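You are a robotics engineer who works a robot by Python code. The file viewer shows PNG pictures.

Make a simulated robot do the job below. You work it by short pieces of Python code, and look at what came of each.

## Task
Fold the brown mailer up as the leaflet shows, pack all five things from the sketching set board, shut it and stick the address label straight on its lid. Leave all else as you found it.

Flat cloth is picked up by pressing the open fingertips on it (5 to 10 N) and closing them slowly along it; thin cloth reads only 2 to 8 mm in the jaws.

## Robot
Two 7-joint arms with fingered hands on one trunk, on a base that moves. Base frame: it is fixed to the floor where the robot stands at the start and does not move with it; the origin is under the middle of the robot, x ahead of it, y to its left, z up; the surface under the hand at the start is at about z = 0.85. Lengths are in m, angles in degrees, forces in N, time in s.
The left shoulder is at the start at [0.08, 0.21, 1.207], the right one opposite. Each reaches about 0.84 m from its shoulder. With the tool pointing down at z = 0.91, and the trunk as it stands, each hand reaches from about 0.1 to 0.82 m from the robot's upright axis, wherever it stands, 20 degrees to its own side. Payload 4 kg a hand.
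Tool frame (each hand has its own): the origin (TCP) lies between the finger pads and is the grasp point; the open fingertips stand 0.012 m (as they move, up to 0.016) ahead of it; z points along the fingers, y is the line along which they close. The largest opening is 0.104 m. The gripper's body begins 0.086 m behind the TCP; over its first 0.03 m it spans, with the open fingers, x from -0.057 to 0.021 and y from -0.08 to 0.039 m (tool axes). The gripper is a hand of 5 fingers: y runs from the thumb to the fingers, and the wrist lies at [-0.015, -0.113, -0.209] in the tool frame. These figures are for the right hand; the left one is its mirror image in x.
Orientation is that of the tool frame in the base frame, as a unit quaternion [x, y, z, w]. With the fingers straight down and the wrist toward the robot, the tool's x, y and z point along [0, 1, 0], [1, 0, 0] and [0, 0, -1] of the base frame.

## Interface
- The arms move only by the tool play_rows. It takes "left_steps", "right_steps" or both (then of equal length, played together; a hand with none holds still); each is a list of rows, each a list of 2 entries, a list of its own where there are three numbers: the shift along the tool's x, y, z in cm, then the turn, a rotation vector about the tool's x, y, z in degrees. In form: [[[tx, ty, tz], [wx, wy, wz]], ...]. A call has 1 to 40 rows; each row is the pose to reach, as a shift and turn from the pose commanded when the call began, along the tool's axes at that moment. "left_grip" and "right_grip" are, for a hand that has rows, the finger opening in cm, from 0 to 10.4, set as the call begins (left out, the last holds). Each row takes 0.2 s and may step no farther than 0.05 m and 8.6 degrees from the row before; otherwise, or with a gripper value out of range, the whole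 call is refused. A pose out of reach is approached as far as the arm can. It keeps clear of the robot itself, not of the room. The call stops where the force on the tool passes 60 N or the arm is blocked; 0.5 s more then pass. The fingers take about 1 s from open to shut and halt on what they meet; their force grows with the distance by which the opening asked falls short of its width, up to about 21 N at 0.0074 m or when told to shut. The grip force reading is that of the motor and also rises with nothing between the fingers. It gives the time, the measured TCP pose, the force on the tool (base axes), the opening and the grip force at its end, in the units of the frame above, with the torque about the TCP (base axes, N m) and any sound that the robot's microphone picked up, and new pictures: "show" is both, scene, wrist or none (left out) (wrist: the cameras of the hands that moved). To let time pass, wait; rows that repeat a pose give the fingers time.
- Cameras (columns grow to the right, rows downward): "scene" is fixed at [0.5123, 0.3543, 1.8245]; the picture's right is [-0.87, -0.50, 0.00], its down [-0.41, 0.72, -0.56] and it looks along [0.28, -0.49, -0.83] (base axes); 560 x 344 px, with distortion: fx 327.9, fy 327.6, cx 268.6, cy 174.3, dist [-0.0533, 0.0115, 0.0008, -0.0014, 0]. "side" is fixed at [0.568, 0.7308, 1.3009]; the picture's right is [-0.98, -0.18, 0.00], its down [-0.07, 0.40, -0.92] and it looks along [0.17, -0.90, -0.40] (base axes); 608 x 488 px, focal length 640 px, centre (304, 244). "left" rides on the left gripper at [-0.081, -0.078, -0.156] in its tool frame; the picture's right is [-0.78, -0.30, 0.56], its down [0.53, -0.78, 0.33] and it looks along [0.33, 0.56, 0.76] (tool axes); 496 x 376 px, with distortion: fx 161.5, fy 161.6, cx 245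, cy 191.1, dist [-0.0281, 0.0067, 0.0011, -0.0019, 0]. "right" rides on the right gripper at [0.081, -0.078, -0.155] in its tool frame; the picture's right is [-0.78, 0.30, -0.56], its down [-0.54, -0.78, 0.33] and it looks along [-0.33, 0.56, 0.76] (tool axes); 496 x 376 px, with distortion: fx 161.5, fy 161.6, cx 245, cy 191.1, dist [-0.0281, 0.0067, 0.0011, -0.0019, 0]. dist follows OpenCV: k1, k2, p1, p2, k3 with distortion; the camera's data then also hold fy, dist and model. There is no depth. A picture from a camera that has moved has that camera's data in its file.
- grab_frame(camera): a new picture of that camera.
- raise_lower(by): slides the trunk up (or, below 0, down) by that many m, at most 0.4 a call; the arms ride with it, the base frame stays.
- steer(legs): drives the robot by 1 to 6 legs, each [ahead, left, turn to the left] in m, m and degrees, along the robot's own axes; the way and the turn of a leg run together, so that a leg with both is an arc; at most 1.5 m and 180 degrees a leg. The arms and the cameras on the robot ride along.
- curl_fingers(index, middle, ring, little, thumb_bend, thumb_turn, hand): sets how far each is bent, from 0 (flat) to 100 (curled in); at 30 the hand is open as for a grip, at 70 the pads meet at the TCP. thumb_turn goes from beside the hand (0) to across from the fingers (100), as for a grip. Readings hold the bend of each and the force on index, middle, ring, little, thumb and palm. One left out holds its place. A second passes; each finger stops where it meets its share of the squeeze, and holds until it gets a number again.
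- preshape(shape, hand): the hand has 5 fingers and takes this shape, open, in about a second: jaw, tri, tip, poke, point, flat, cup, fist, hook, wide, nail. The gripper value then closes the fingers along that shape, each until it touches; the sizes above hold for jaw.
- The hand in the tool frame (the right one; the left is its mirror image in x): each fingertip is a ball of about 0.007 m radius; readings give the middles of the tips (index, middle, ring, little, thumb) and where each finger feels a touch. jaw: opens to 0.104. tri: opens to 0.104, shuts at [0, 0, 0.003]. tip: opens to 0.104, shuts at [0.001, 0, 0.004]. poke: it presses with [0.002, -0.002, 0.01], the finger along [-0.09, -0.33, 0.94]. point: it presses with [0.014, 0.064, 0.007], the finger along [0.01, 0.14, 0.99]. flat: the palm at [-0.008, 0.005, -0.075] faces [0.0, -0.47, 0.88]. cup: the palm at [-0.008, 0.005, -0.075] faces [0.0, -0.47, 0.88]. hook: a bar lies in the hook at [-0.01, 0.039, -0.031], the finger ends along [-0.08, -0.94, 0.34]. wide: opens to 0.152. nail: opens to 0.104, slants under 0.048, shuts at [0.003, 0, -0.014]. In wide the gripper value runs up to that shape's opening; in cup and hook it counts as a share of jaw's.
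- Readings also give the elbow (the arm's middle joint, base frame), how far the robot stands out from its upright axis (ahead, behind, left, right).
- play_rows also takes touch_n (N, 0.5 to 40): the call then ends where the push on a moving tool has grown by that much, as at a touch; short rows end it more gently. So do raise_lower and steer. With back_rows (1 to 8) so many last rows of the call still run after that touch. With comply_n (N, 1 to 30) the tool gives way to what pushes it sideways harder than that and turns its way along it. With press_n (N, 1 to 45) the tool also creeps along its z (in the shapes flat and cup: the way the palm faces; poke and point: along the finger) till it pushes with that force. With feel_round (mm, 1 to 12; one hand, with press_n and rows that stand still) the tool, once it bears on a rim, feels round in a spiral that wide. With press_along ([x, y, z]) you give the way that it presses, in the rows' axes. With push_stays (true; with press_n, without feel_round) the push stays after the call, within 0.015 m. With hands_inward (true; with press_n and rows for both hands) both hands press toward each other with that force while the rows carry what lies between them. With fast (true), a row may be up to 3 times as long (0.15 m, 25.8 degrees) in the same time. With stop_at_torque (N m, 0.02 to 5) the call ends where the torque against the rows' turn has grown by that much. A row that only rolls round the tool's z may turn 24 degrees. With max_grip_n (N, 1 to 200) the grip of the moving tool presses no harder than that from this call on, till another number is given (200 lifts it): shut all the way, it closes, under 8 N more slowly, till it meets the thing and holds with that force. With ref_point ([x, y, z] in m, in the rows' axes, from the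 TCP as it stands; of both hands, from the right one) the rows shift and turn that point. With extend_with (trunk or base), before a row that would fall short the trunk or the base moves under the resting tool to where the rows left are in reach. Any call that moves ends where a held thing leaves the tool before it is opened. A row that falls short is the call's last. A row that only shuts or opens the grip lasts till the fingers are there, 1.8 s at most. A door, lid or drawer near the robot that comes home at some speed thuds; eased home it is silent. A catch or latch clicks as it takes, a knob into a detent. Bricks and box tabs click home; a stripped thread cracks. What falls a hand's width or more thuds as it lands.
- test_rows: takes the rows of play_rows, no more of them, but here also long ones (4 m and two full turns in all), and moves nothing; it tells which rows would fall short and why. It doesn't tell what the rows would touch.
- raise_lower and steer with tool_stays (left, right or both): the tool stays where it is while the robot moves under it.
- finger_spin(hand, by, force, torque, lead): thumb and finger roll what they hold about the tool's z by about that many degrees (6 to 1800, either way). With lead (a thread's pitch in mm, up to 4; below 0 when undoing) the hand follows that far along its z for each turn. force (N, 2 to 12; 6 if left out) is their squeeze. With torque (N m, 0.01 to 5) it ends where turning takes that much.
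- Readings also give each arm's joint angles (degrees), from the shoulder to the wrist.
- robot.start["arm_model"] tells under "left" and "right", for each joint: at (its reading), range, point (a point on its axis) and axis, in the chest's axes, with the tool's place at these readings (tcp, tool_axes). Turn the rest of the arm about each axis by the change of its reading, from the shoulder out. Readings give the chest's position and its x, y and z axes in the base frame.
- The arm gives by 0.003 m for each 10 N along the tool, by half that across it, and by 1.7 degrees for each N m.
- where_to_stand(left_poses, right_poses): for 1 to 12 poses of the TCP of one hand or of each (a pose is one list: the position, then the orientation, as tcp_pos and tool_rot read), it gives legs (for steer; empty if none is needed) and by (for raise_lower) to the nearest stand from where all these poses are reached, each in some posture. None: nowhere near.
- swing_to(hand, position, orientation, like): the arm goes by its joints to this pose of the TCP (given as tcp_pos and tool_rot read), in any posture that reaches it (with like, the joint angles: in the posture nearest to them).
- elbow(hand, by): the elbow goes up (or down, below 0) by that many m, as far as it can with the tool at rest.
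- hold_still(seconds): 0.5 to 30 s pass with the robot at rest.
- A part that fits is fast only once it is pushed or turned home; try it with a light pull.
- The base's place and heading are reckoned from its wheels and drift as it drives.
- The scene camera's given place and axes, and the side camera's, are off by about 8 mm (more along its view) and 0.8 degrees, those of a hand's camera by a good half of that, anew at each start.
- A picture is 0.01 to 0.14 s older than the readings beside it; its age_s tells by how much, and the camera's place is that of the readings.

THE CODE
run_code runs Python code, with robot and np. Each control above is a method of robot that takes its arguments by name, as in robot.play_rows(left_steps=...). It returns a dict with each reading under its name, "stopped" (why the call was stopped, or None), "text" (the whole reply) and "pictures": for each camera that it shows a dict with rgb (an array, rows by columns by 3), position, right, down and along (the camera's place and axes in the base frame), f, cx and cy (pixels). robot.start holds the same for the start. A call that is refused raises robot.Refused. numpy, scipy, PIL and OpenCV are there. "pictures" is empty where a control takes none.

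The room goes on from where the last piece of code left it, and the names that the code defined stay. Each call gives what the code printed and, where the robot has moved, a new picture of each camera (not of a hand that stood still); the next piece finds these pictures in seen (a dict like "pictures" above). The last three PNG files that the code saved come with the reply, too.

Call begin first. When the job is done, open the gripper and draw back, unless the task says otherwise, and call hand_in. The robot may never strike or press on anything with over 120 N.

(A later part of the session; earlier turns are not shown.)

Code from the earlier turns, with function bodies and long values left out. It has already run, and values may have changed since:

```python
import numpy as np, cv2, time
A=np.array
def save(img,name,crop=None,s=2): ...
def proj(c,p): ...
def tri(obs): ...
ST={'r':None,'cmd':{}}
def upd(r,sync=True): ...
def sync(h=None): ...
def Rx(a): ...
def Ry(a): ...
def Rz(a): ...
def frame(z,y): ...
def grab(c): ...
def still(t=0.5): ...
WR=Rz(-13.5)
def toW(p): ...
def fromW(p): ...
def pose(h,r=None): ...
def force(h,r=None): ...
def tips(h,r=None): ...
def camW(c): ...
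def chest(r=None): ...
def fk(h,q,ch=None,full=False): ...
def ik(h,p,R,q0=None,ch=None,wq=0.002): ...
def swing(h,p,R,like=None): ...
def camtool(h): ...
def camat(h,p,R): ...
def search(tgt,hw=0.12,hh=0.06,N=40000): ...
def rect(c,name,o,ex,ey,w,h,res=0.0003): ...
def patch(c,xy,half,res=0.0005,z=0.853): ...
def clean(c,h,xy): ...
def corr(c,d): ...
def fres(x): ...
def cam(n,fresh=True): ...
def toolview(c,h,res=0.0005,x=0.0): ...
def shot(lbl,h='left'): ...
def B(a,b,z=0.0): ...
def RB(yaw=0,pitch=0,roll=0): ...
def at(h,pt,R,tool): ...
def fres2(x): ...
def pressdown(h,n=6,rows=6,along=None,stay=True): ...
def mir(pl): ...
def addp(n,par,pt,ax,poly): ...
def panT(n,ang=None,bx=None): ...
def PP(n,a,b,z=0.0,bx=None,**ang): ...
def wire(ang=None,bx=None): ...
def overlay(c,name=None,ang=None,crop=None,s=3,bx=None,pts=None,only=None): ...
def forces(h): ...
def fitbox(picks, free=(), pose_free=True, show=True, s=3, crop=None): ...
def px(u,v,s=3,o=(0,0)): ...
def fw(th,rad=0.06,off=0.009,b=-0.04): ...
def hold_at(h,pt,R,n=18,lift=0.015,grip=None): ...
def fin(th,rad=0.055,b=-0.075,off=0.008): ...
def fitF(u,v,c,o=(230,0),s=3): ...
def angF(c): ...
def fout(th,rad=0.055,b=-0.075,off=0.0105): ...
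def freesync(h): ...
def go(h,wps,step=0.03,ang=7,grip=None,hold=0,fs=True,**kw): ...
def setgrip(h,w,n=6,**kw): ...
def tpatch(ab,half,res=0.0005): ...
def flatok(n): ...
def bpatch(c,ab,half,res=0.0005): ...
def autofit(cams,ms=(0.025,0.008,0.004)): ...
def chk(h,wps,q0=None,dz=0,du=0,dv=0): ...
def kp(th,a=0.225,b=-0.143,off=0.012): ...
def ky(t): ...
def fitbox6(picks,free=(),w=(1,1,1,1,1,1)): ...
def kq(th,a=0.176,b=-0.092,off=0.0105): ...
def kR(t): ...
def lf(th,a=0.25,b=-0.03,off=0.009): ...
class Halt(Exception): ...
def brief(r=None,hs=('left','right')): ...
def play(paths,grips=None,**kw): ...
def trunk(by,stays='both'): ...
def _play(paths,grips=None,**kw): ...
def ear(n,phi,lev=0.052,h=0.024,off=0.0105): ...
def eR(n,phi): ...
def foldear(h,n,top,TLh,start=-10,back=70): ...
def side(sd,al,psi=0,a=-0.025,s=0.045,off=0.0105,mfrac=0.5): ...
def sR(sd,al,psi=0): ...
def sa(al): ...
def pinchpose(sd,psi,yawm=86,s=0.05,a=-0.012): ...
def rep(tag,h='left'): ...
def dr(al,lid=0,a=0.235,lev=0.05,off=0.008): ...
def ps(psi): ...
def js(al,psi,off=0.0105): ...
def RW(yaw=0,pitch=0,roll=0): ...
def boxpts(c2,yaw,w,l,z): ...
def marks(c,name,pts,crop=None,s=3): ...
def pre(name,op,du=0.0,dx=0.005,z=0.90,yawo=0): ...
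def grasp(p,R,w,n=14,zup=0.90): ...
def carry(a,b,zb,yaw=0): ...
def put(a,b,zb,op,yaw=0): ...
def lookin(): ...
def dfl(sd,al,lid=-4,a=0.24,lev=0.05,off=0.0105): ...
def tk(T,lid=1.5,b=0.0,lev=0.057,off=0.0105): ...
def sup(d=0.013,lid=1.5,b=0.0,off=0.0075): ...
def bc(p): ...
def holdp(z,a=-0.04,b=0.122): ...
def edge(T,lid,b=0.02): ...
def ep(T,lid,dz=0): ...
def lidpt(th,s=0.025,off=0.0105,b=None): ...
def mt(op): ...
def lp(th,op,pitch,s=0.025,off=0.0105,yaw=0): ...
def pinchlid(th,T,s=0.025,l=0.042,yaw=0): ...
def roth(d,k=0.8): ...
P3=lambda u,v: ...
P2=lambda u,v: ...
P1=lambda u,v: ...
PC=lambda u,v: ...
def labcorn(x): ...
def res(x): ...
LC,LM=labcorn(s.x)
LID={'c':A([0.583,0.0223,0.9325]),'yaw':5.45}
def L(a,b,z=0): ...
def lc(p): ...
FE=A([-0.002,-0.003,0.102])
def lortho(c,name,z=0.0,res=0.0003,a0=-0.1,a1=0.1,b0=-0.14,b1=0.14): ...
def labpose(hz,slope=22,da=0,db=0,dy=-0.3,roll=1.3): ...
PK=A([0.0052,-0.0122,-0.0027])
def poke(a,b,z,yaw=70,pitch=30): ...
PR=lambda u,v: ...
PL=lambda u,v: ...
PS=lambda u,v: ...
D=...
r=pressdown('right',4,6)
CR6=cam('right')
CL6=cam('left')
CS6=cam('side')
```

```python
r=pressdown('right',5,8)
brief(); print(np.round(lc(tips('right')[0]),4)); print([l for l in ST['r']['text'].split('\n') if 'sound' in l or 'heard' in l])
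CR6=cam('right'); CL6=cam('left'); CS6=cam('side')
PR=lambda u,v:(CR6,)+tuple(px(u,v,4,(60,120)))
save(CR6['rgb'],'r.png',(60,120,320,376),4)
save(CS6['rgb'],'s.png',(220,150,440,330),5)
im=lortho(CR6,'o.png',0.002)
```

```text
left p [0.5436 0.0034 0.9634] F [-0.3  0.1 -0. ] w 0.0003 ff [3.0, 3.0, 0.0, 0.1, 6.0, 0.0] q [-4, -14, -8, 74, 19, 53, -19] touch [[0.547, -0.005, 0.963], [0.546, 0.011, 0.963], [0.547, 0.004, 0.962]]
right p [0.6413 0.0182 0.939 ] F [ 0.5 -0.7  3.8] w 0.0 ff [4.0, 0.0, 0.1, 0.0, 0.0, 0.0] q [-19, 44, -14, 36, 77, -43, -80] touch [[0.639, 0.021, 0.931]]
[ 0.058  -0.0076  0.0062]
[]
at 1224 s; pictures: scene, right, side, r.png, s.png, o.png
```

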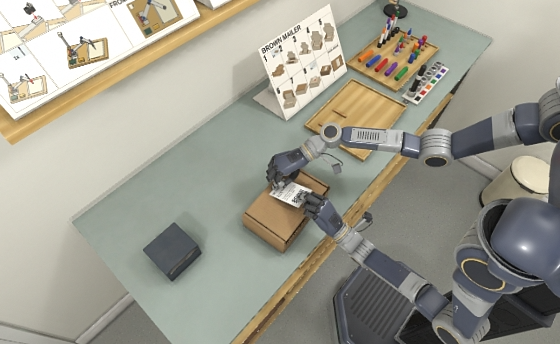

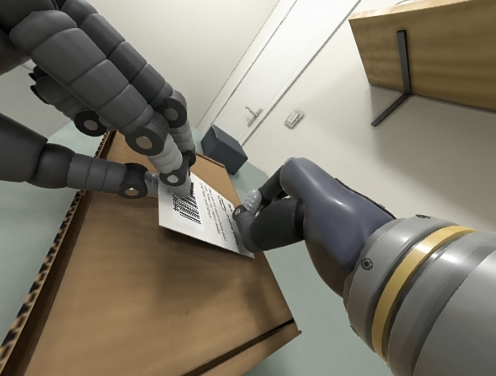

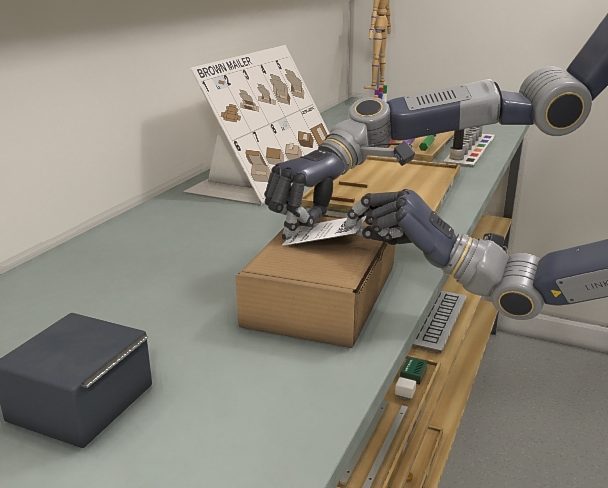

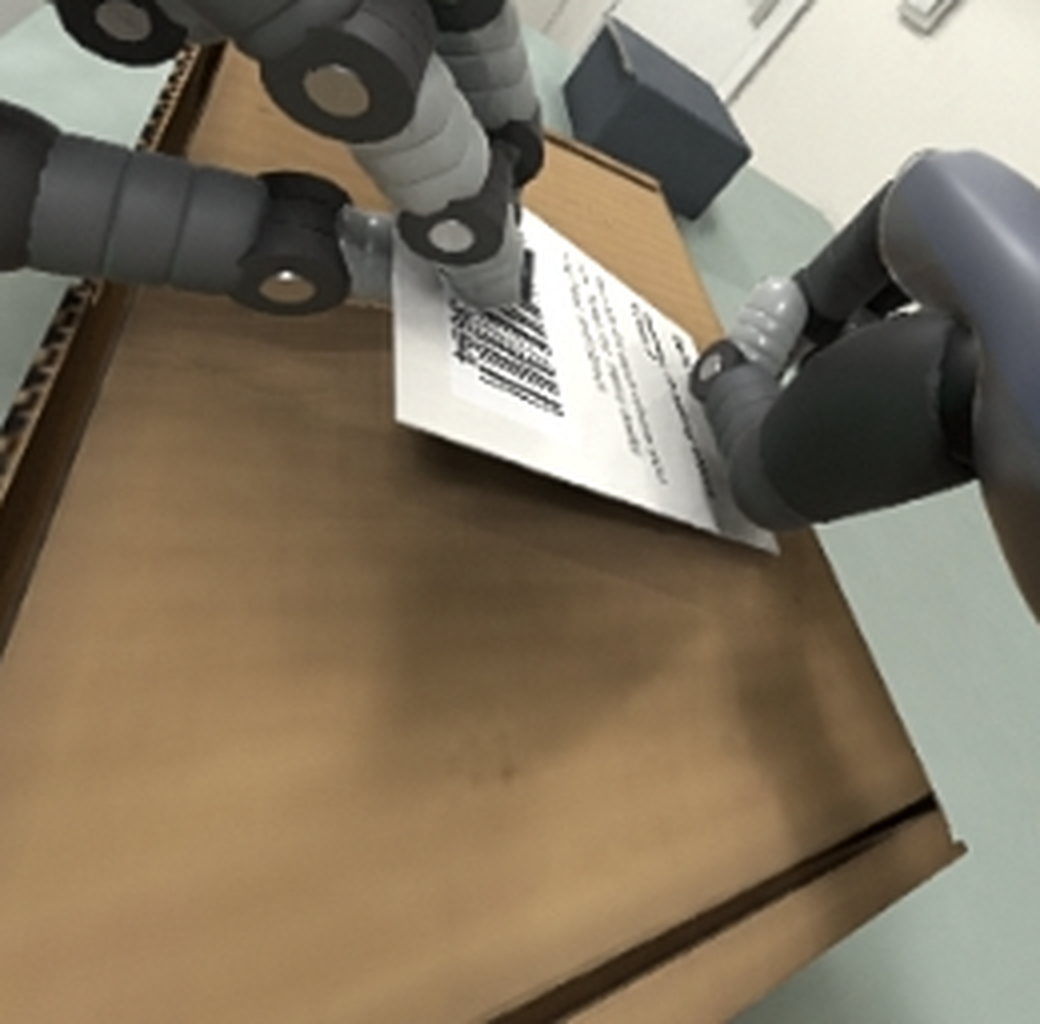

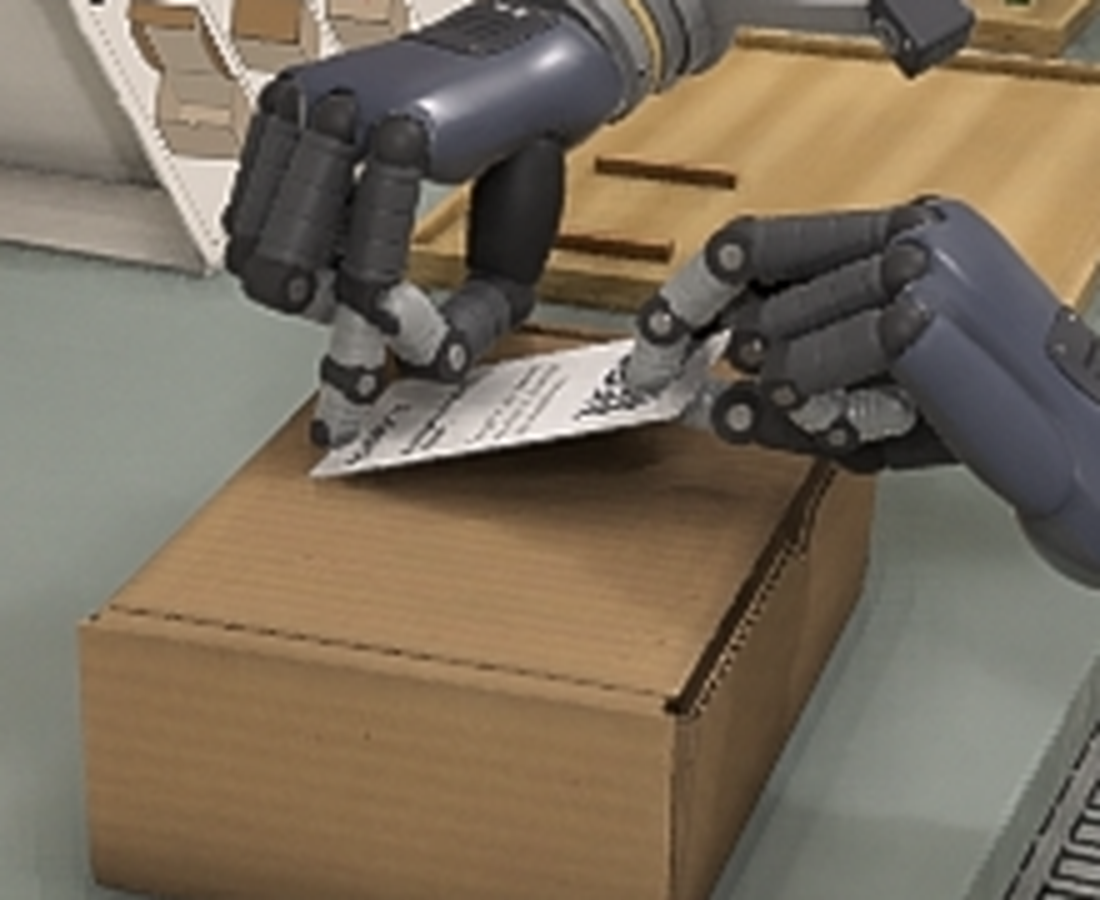

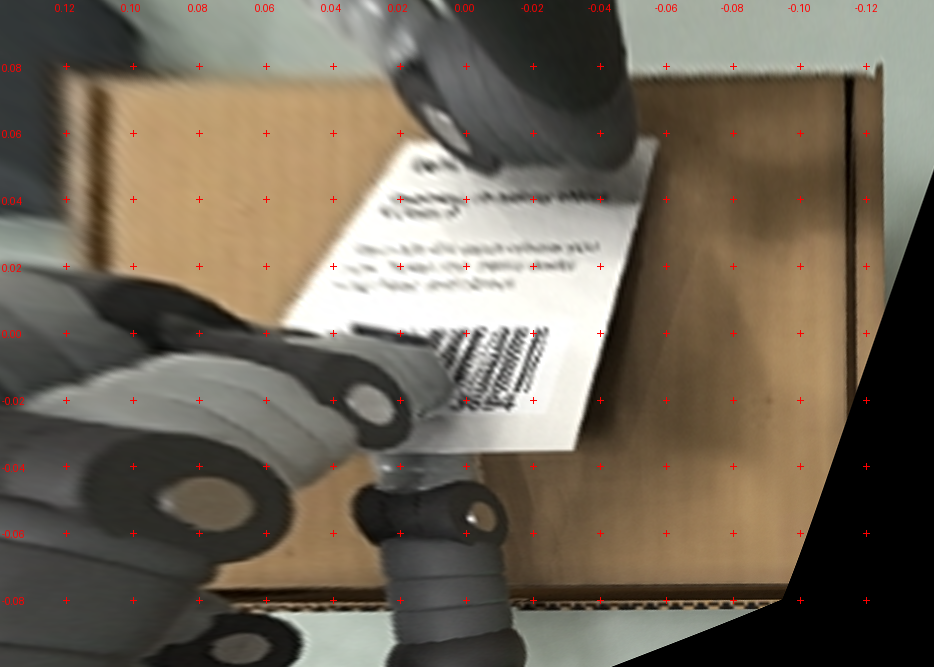

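```python
setgrip('left',0.9,4,max_grip_n=200)
brief(); print(np.round(lc(tips('left')),4))
c=cam('side'); save(c['rgb'],'s0.png',(220,150,440,330),5)
p,R=pose('left'); ad=Rz(LID['yaw'])@A([1,0,0])
r=go('left',[(p-0.012*ad,R),(p-0.03*ad+A([0,0,0.001]),R),(p-0.05*ad+A([0,0,0.008]),R)],step=0.003,hold=3,fs=False)
brief(); print(np.round(lc(tips('left')),4)); print([l for l in ST['r']['text'].split('\n') if 'sound' in l or 'heard' in l])
CR6=cam('right'); CS6=cam('side')
save(CS6['rgb'],'s.png',(220,150,440,330),5)
im=lortho(CR6,'o.png',0.002)
```

```text
left p [0.5437 0.0039 0.9632] F [-0.1  0.1 -0.1] w 0.0089 ff [0.1, 0.0, 0.0, 0.0, 0.0, 0.0] q [-4, -14, -8, 74, 19, 53, -19] touch []
right p [0.6429 0.0187 0.939 ] F [0.6 1.3 3.6] w 0.0 ff [5.5, 0.0, 0.0, 0.0, 0.0, 0.1] q [-19, 44, -13, 36, 78, -42, -82] touch [[0.64, 0.02, 0.932]]
[[-0.033  -0.0246  0.0412]
 [-0.0328 -0.0076  0.0423]
 [-0.0959  0.0068  0.0402]
 [-0.1024  0.0186  0.0407]
 [-0.0405 -0.0161  0.0203]]
left p [0.4948 0.0001 0.971 ] F [-0.2 -0.1  0.1] w 0.0089 ff [0.0, 0.0, 0.1, 0.1, 0.0, 0.0] q [-4, -23, -8, 81, 18, 56, -20] touch []
right p [0.6406 0.0179 0.9381] F [-0.1  0.1  5.7] w 0.0 ff [5.5, 0.1, 0.1, 0.0, 0.0, 0.0] q [-19, 44, -13, 36, 78, -43, -81] touch [[0.64, 0.022, 0.931]]
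[[-0.082  -0.0241  0.049 ]
 [-0.0818 -0.0072  0.0501]
 [-0.1448  0.0073  0.0481]
 [-0.1513  0.0192  0.0486]
 [-0.0895 -0.0157  0.0281]]
[]
at 1230 s; pictures: scene, left, side, s0.png, s.png, o.png
```

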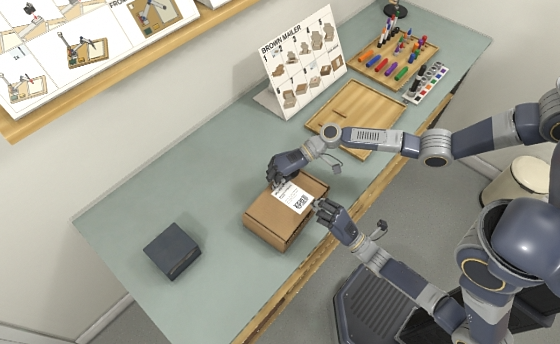

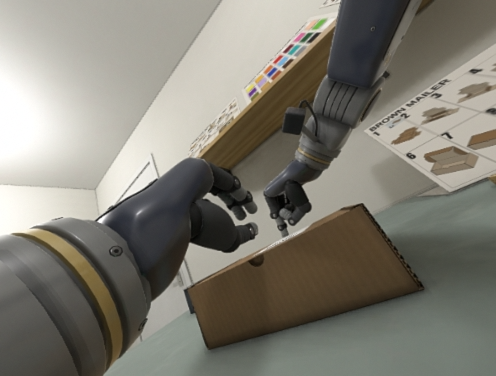

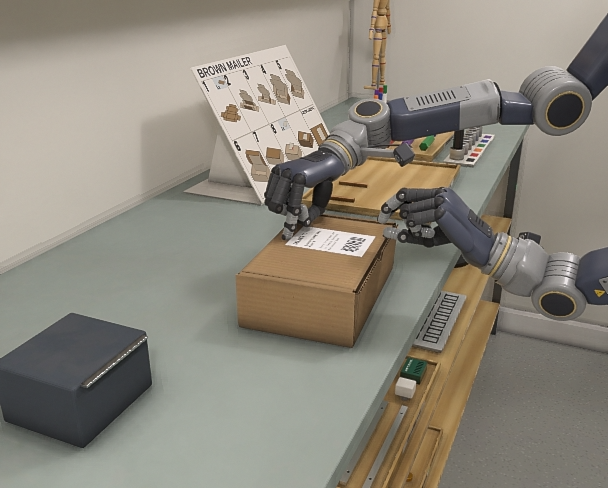

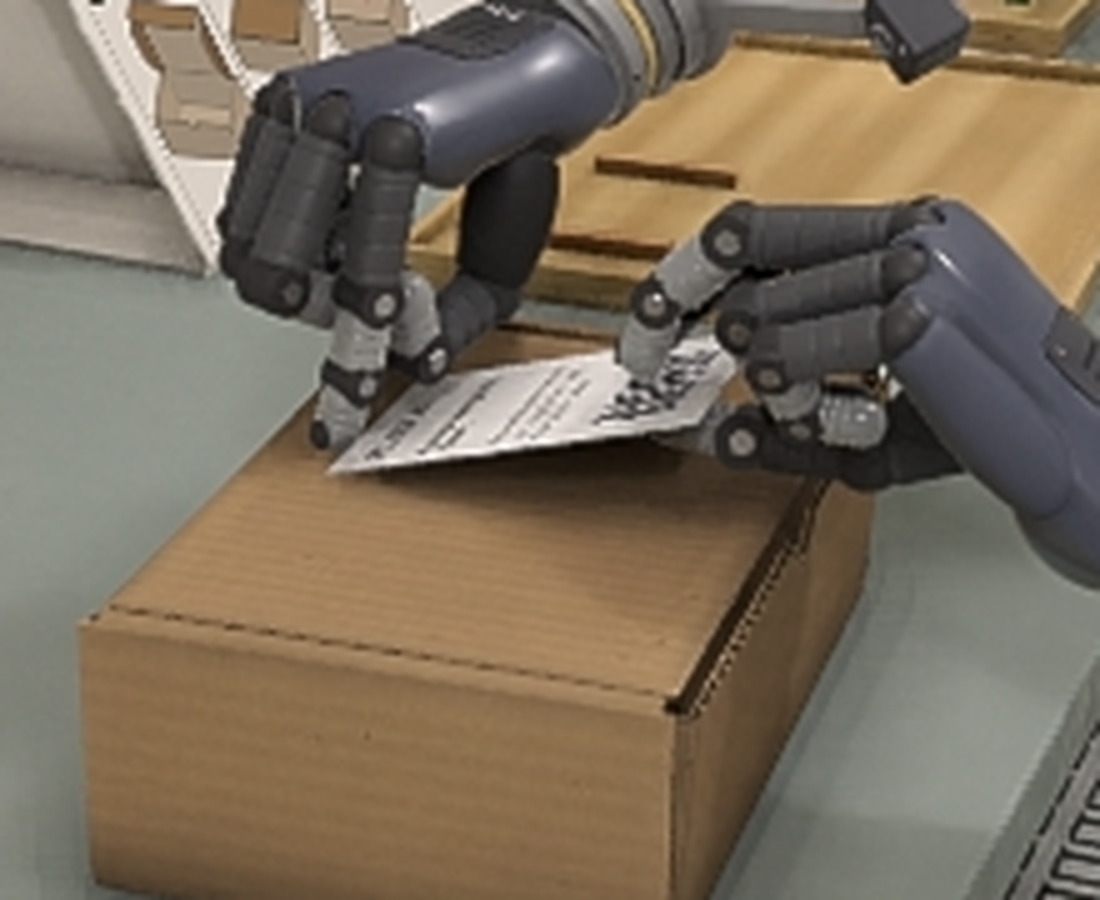

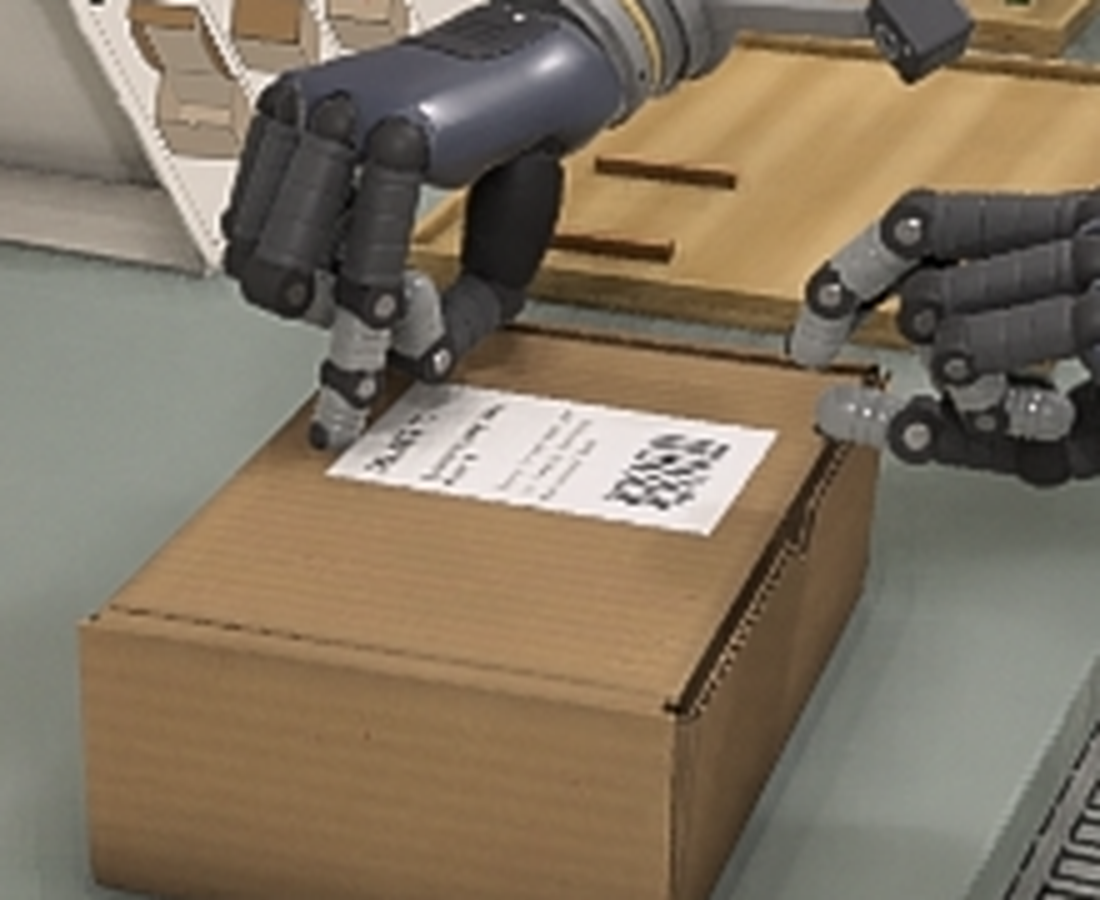

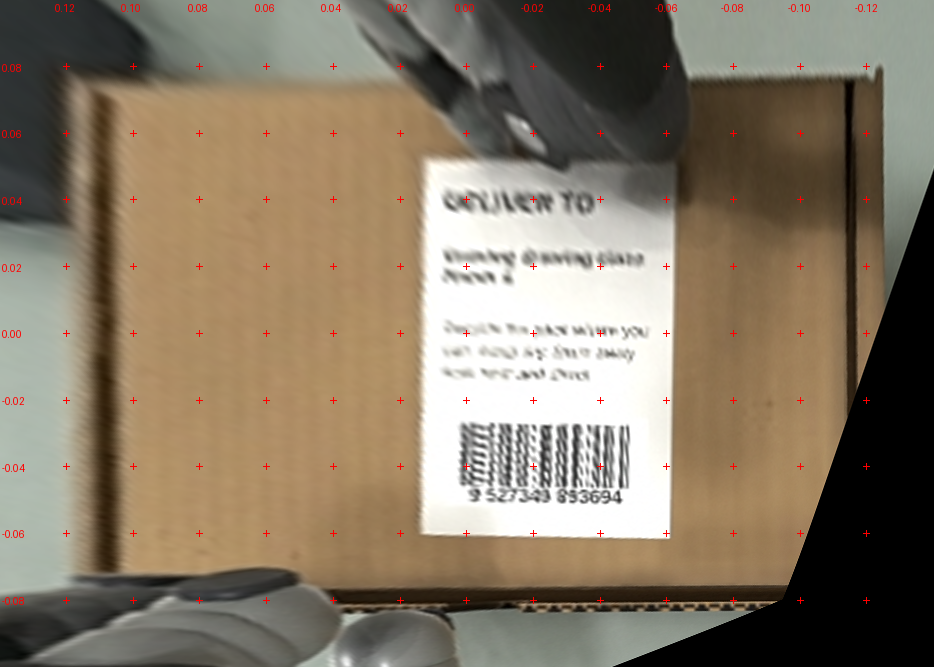

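```python
sync('right'); p,R=pose('right')
r=go('right',[(p+A([0,0,0.01]),R),(p+A([0,-0.005,0.05]),R)],step=0.006,fs=False)
pl_,Rl_=pose('left')
r=go('left',[(pl_+A([-0.01,0.03,0.04]),Rl_),(A([0.50,0.16,1.06]),RW(0,65))],step=0.02)
r=go('right',[(A([0.65,-0.06,1.03]),RW(30,15)),(A([0.63,-0.10,1.01]),RW(10,5))],step=0.015,ang=6,hold=3)
brief()
CR7=cam('right'); CS7=cam('side'); CC7=cam('scene')
save(CR7['rgb'],'r.png',None,2)
save(CS7['rgb'],'s.png',(220,180,440,360),5)
im=lortho(CR7,'o.png',0.001)
```

```text
left p [0.5008 0.1618 1.0599] F [-0.4 -0.1  0. ] w 0.0089 ff [0.0, 0.0, 0.1, 0.1, 0.0, 0.0] q [-34, -37, 42, 104, 6, 27, 19] touch []
right p [ 0.6299 -0.0978  1.0109] F [ 0.1 -0.5 -0.3] w 0.0 ff [0.1, 0.0, 0.1, 0.0, 0.0, 0.1] q [-24, 38, -14, 75, -10, -74, 28] touch []
at 1238 s; pictures: scene, right, left, side, r.png, s.png, o.png
```

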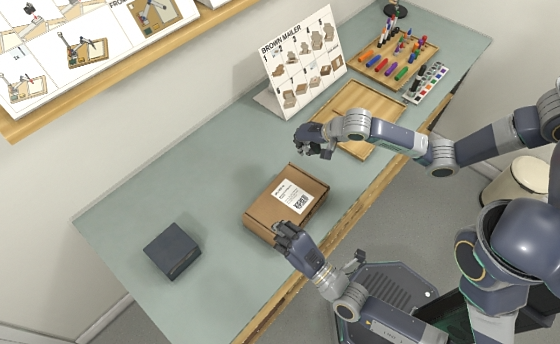

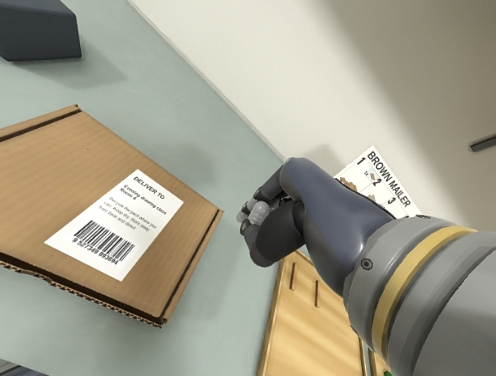

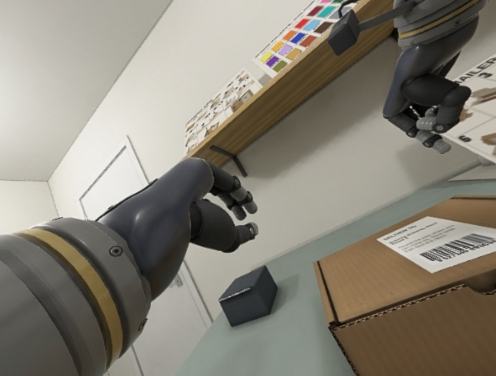

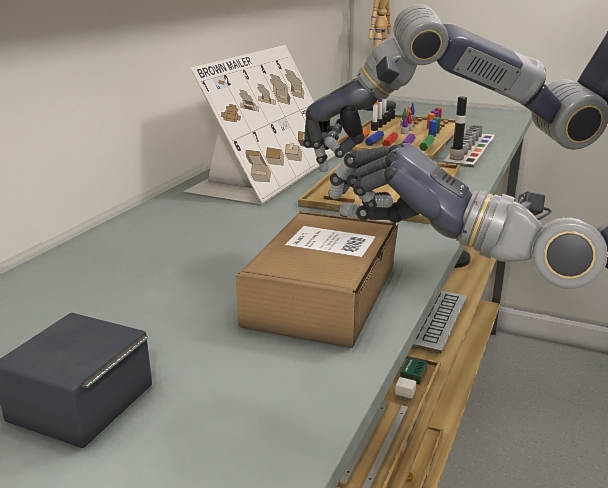

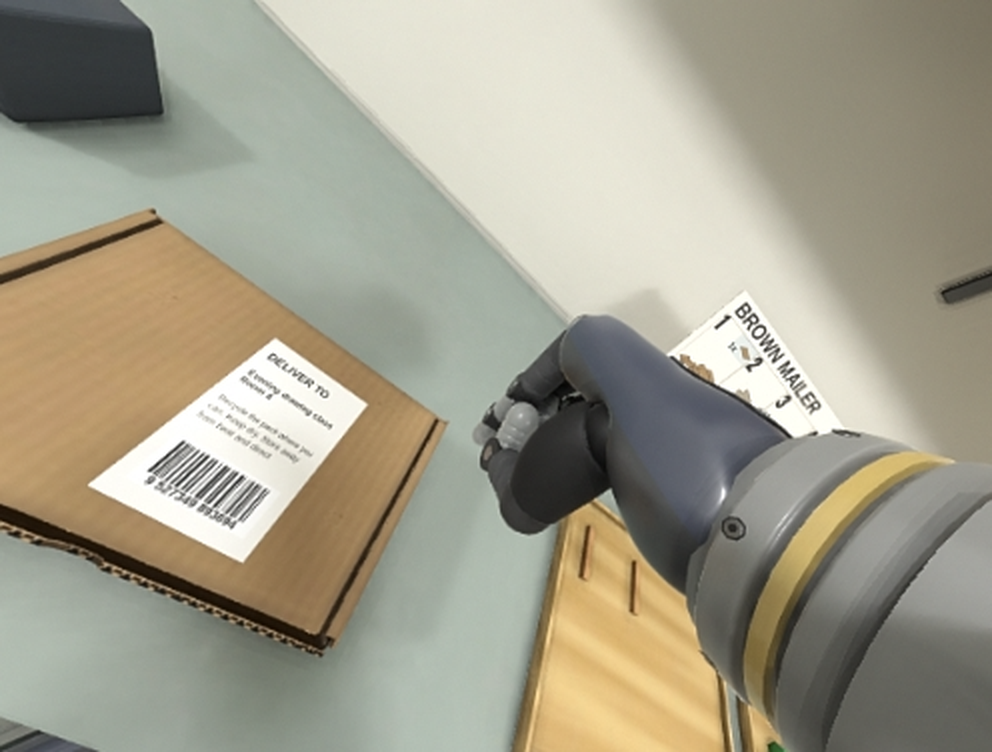

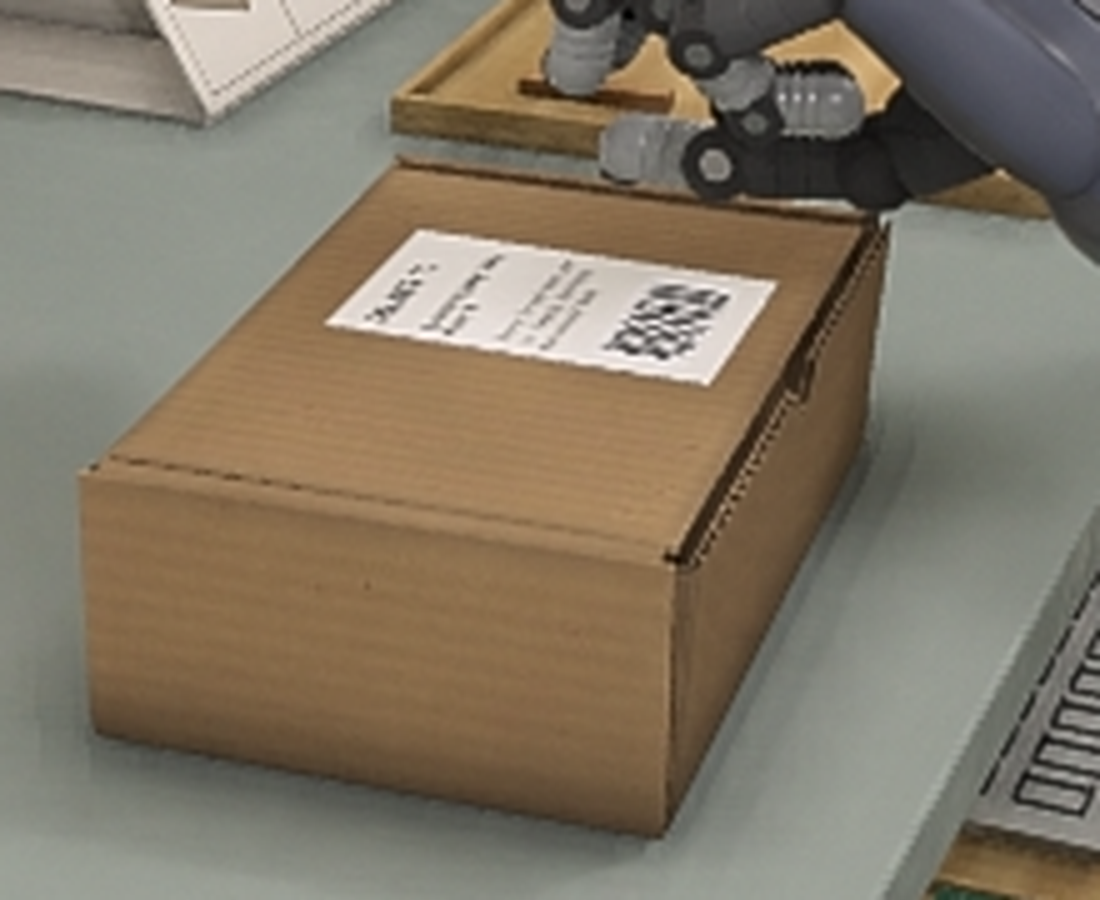

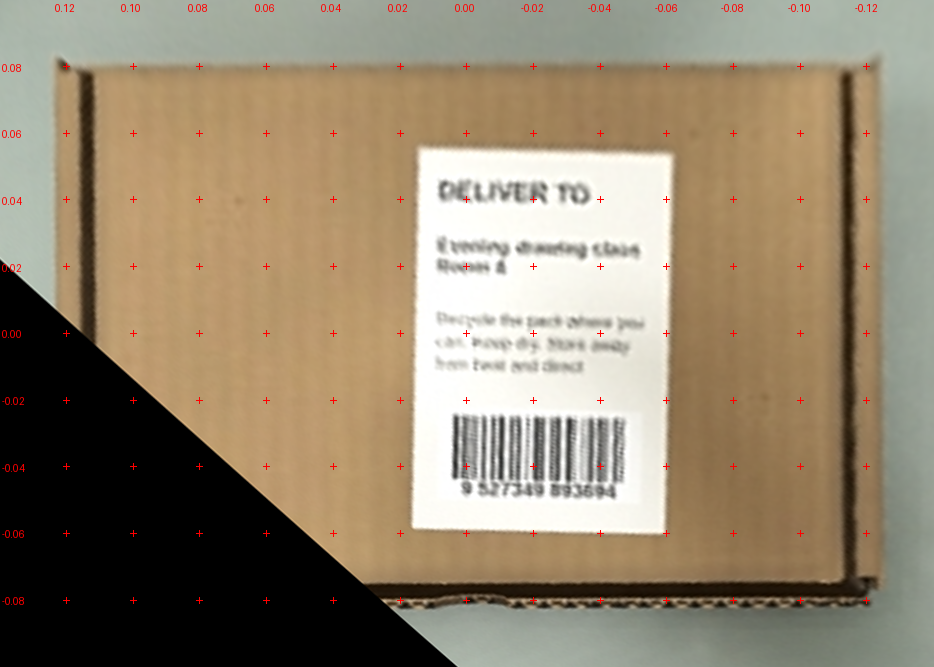

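```python
r=go('left',[(A([0.50,0.24,1.06]),RW(0,65))],step=0.02)
r=upd(robot.preshape(shape='jaw',hand='right')); still(1.5)
setgrip('right',0,8)
p,R=pose('right'); TP=np.round((tips('right')-p)@R,4); print(TP)
DT=A([-0.002,0,0.0105])
def dab(a,b,z): return at('right',L(a,b,z),RW(5,-1),DT)
w=[dab(-0.002,-0.023,0.04),dab(-0.002,-0.023,0.008)]
chk('right',w+[dab(0.05,0.005,0),dab(-0.05,0.005,0)])
r=go('right',w[:1],step=0.015,ang=4)
r=go('right',w[1:],step=0.008,hold=1,fs=False)
r=go('right',[dab(-0.002,-0.023,-0.006)],step=0.0015,hold=1,fs=False,touch_n=3)
print(r['stopped']); brief(hs=('right',)); print(np.round(lc(tips('right')),4))
r=pressdown('right',6,8)
brief(hs=('right',)); print(np.round(lc(tips('right')),4)); print([l for l in ST['r']['text'].split('\n') if 'sound' in l or 'heard' in l])
c=cam('side'); save(c['rgb'],'s.png',(220,180,440,360),5)
c=cam('right'); im=lortho(c,'o.png',0.001)
```

```text
[[ 0.0069  0.0041  0.0049]
 [-0.0095  0.002   0.0032]
 [-0.0284  0.0037 -0.0002]
 [-0.0433  0.0052 -0.0121]
 [ 0.0003 -0.0015  0.0012]]
r [0.582 0.003 0.982] err 0.0000 0.0 [-39.  47. -16.  57. -14. -77.  47.] elb [ 0.3  -0.25  1.11] wr [ 0.47 -0.02  1.19]
r [0.582 0.003 0.95 ] err 0.0000 0.0 [-39.  45. -16.  53. -15. -73.  49.] elb [ 0.29 -0.26  1.1 ] wr [ 0.47 -0.02  1.16]
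r [0.631 0.035 0.942] err 0.0000 0.0 [-41.  60. -15.  26. -14. -60.  52.] elb [ 0.32 -0.22  1.16] wr [0.52 0.01 1.15]
r [0.532 0.026 0.942] err 0.0000 0.0 [-44.  42. -17.  57. -17. -76.  55.] elb [ 0.27 -0.25  1.09] wr [0.42 0.   1.15]
!! right off by 0.006 | stopped in row 9 (right hand): the force on the tool changed by as much as was asked; the 
stopped in row 9 (right hand): the force on the tool changed by as much as was asked; the commanded pose now lies on the row's line, as far along as the tool got
right p [0.5831 0.0049 0.9412] F [-0.1 -0.2  1.2] w 0.0 ff [0.0, 0.0, 0.0, 0.0, 0.0, 0.0] q [-39, 45, -16, 53, -16, -72, 50] touch []
[[-0.0004 -0.0109  0.006 ]
 [ 0.0021 -0.0291  0.0069]
 [ 0.0031 -0.0472  0.01  ]
 [ 0.0047 -0.062   0.022 ]
 [ 0.0029 -0.0203  0.0099]]
right p [0.5839 0.0046 0.9407] F [ 0.3 -1.2  4.9] w 0.0 ff [0.1, 0.0, 0.0, 0.0, 0.0, 0.0] q [-39, 45, -16, 52, -16, -72, 50] touch []
[[-0.0004 -0.0125  0.0063]
 [ 0.0035 -0.0311  0.0066]
 [ 0.0039 -0.0476  0.0095]
 [ 0.0055 -0.0624  0.0214]
 [ 0.0034 -0.0198  0.011 ]]
[]
at 1255 s; pictures: scene, right, left, side, s.png, o.png
```

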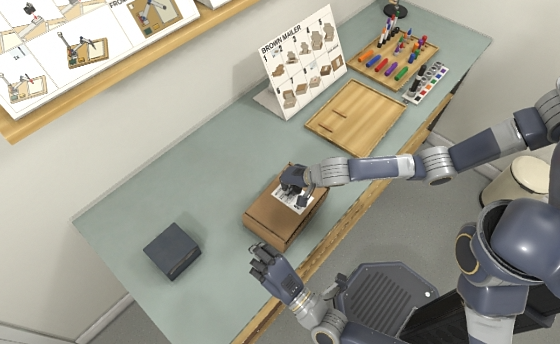

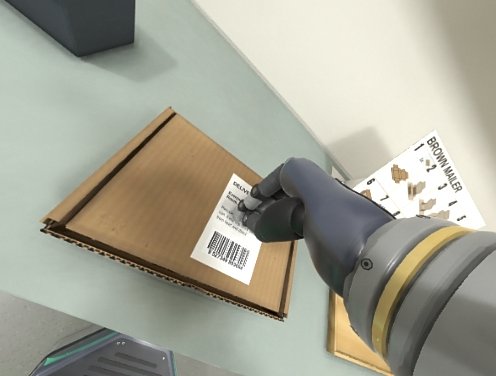

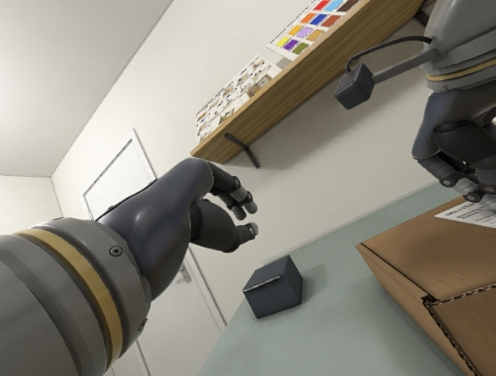

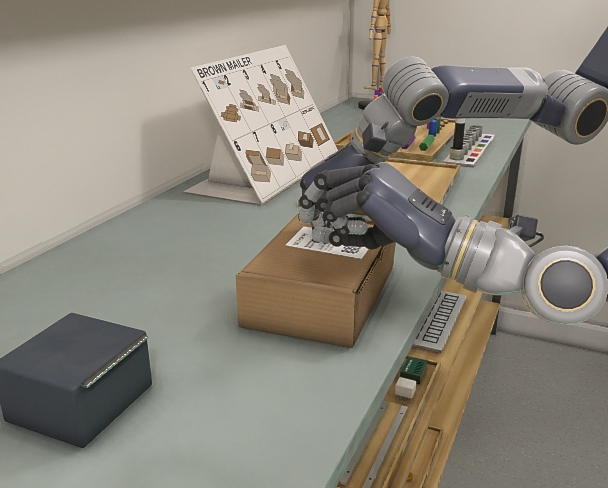

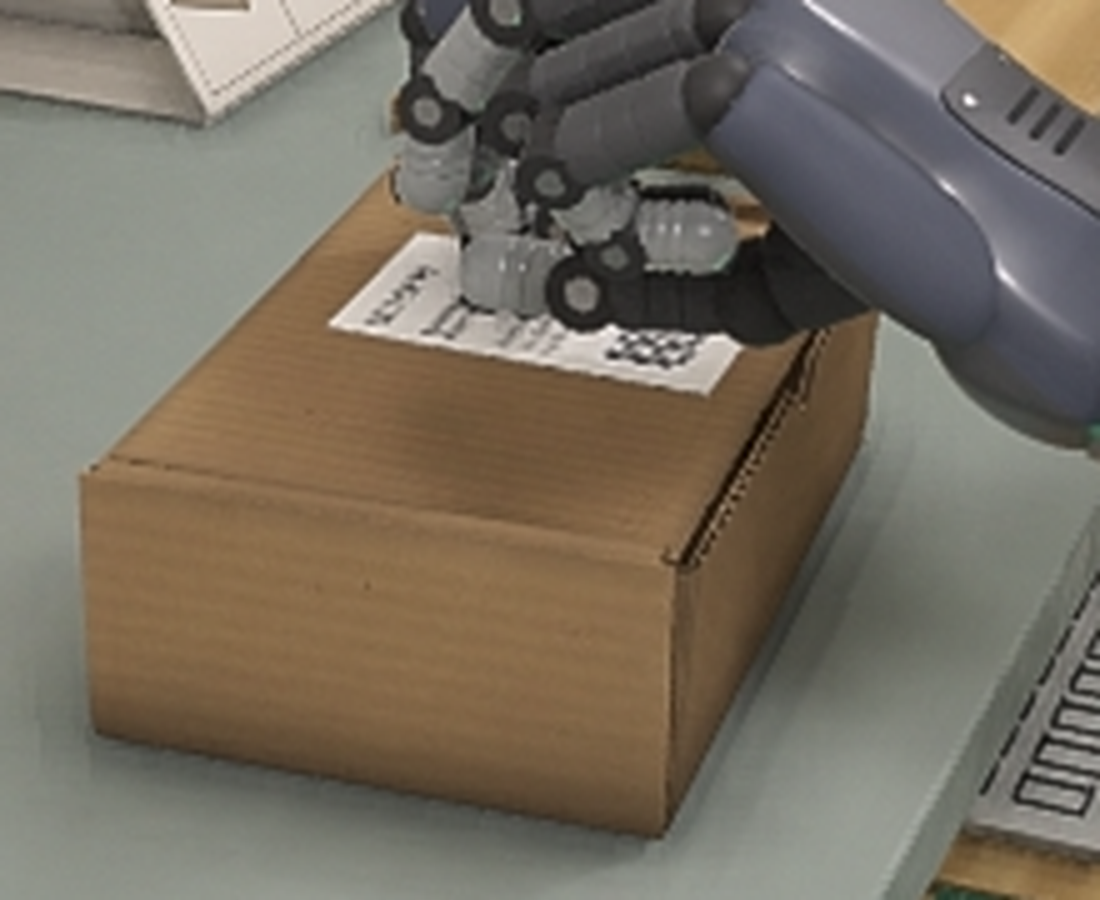

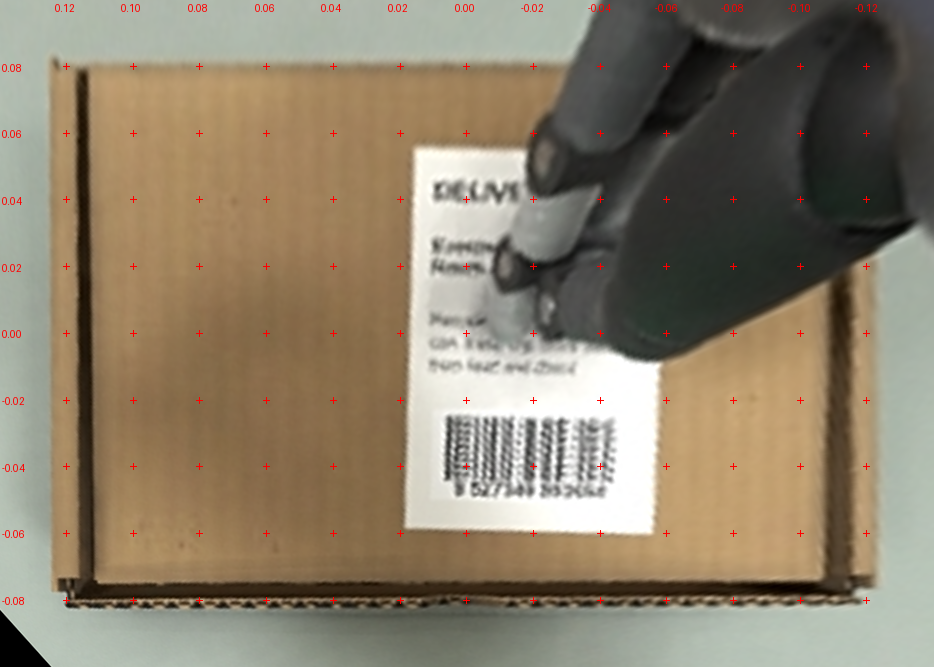

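```python
sync('right'); p,R=pose('right')
r=go('right',[(p+A([0,0,0.015]),R)],step=0.005,fs=False)
setgrip('right',3.0,4)
p,R=pose('right'); TP=np.round((tips('right')-p)@R,4); print(TP)
r=go('left',[(A([0.48,0.27,1.12]),RW(0,65))],step=0.02)
def dab(a,b,z): return at('right',L(a,b,z),RW(5,-2.0),DT)
def dodab(a,b,n=9,rows=8):
    go('right',[dab(a,b,0.006)],step=0.01,hold=1,fs=False)
    import io,contextlib
    with contextlib.redirect_stdout(io.StringIO()):
        go('right',[dab(a,b,-0.008)],step=0.002,fs=False,touch_n=3)
        pressdown('right',n,rows)
    r=ST['r']; p,R=pose('right')
    tc=[np.round(lc(p+R@A(t)),3).tolist() for t in r.get('right_touch',[]) if t is not None]
    print('dab',a,b,'F',np.round(A(r.get('right_mean force',r['right_ft_force']))@WR,1),'ff',r['right_finger forces'],'w',r['right_grip_width'],'z',np.round(lc(tips('right'))[[0,1,4],2],4),tc,[l for l in r['text'].split('\n') if 'sound' in l or 'heard' in l])
    sync('right'); p,R=pose('right')
    go('right',[(p+A([0,0,0.009]),R)],step=0.005,fs=False)
dodab(-0.002,-0.022)
c=cam('side'); save(c['rgb'],'s.png',(220,180,440,360),5)
c=cam('right'); im=lortho(c,'o.png',0.000)
```

```text
[[ 0.0056  0.0221  0.0037]
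 [-0.0107  0.0219  0.0039]
 [-0.0286  0.0228  0.0002]
 [-0.0428  0.0244 -0.0121]
 [ 0.0001 -0.0235  0.003 ]]
dab -0.002 -0.022 F [-0.2 -1.2  8. ] ff [5.9, 3.3, 0.0, 0.1, 0.0, 0.0] w 0.0304 z [0.0057 0.0057 0.0078] [[0.02, -0.01, -0.002], [0.018, -0.029, -0.002]] []
at 1264 s; pictures: scene, right, left, side, s.png, o.png
```

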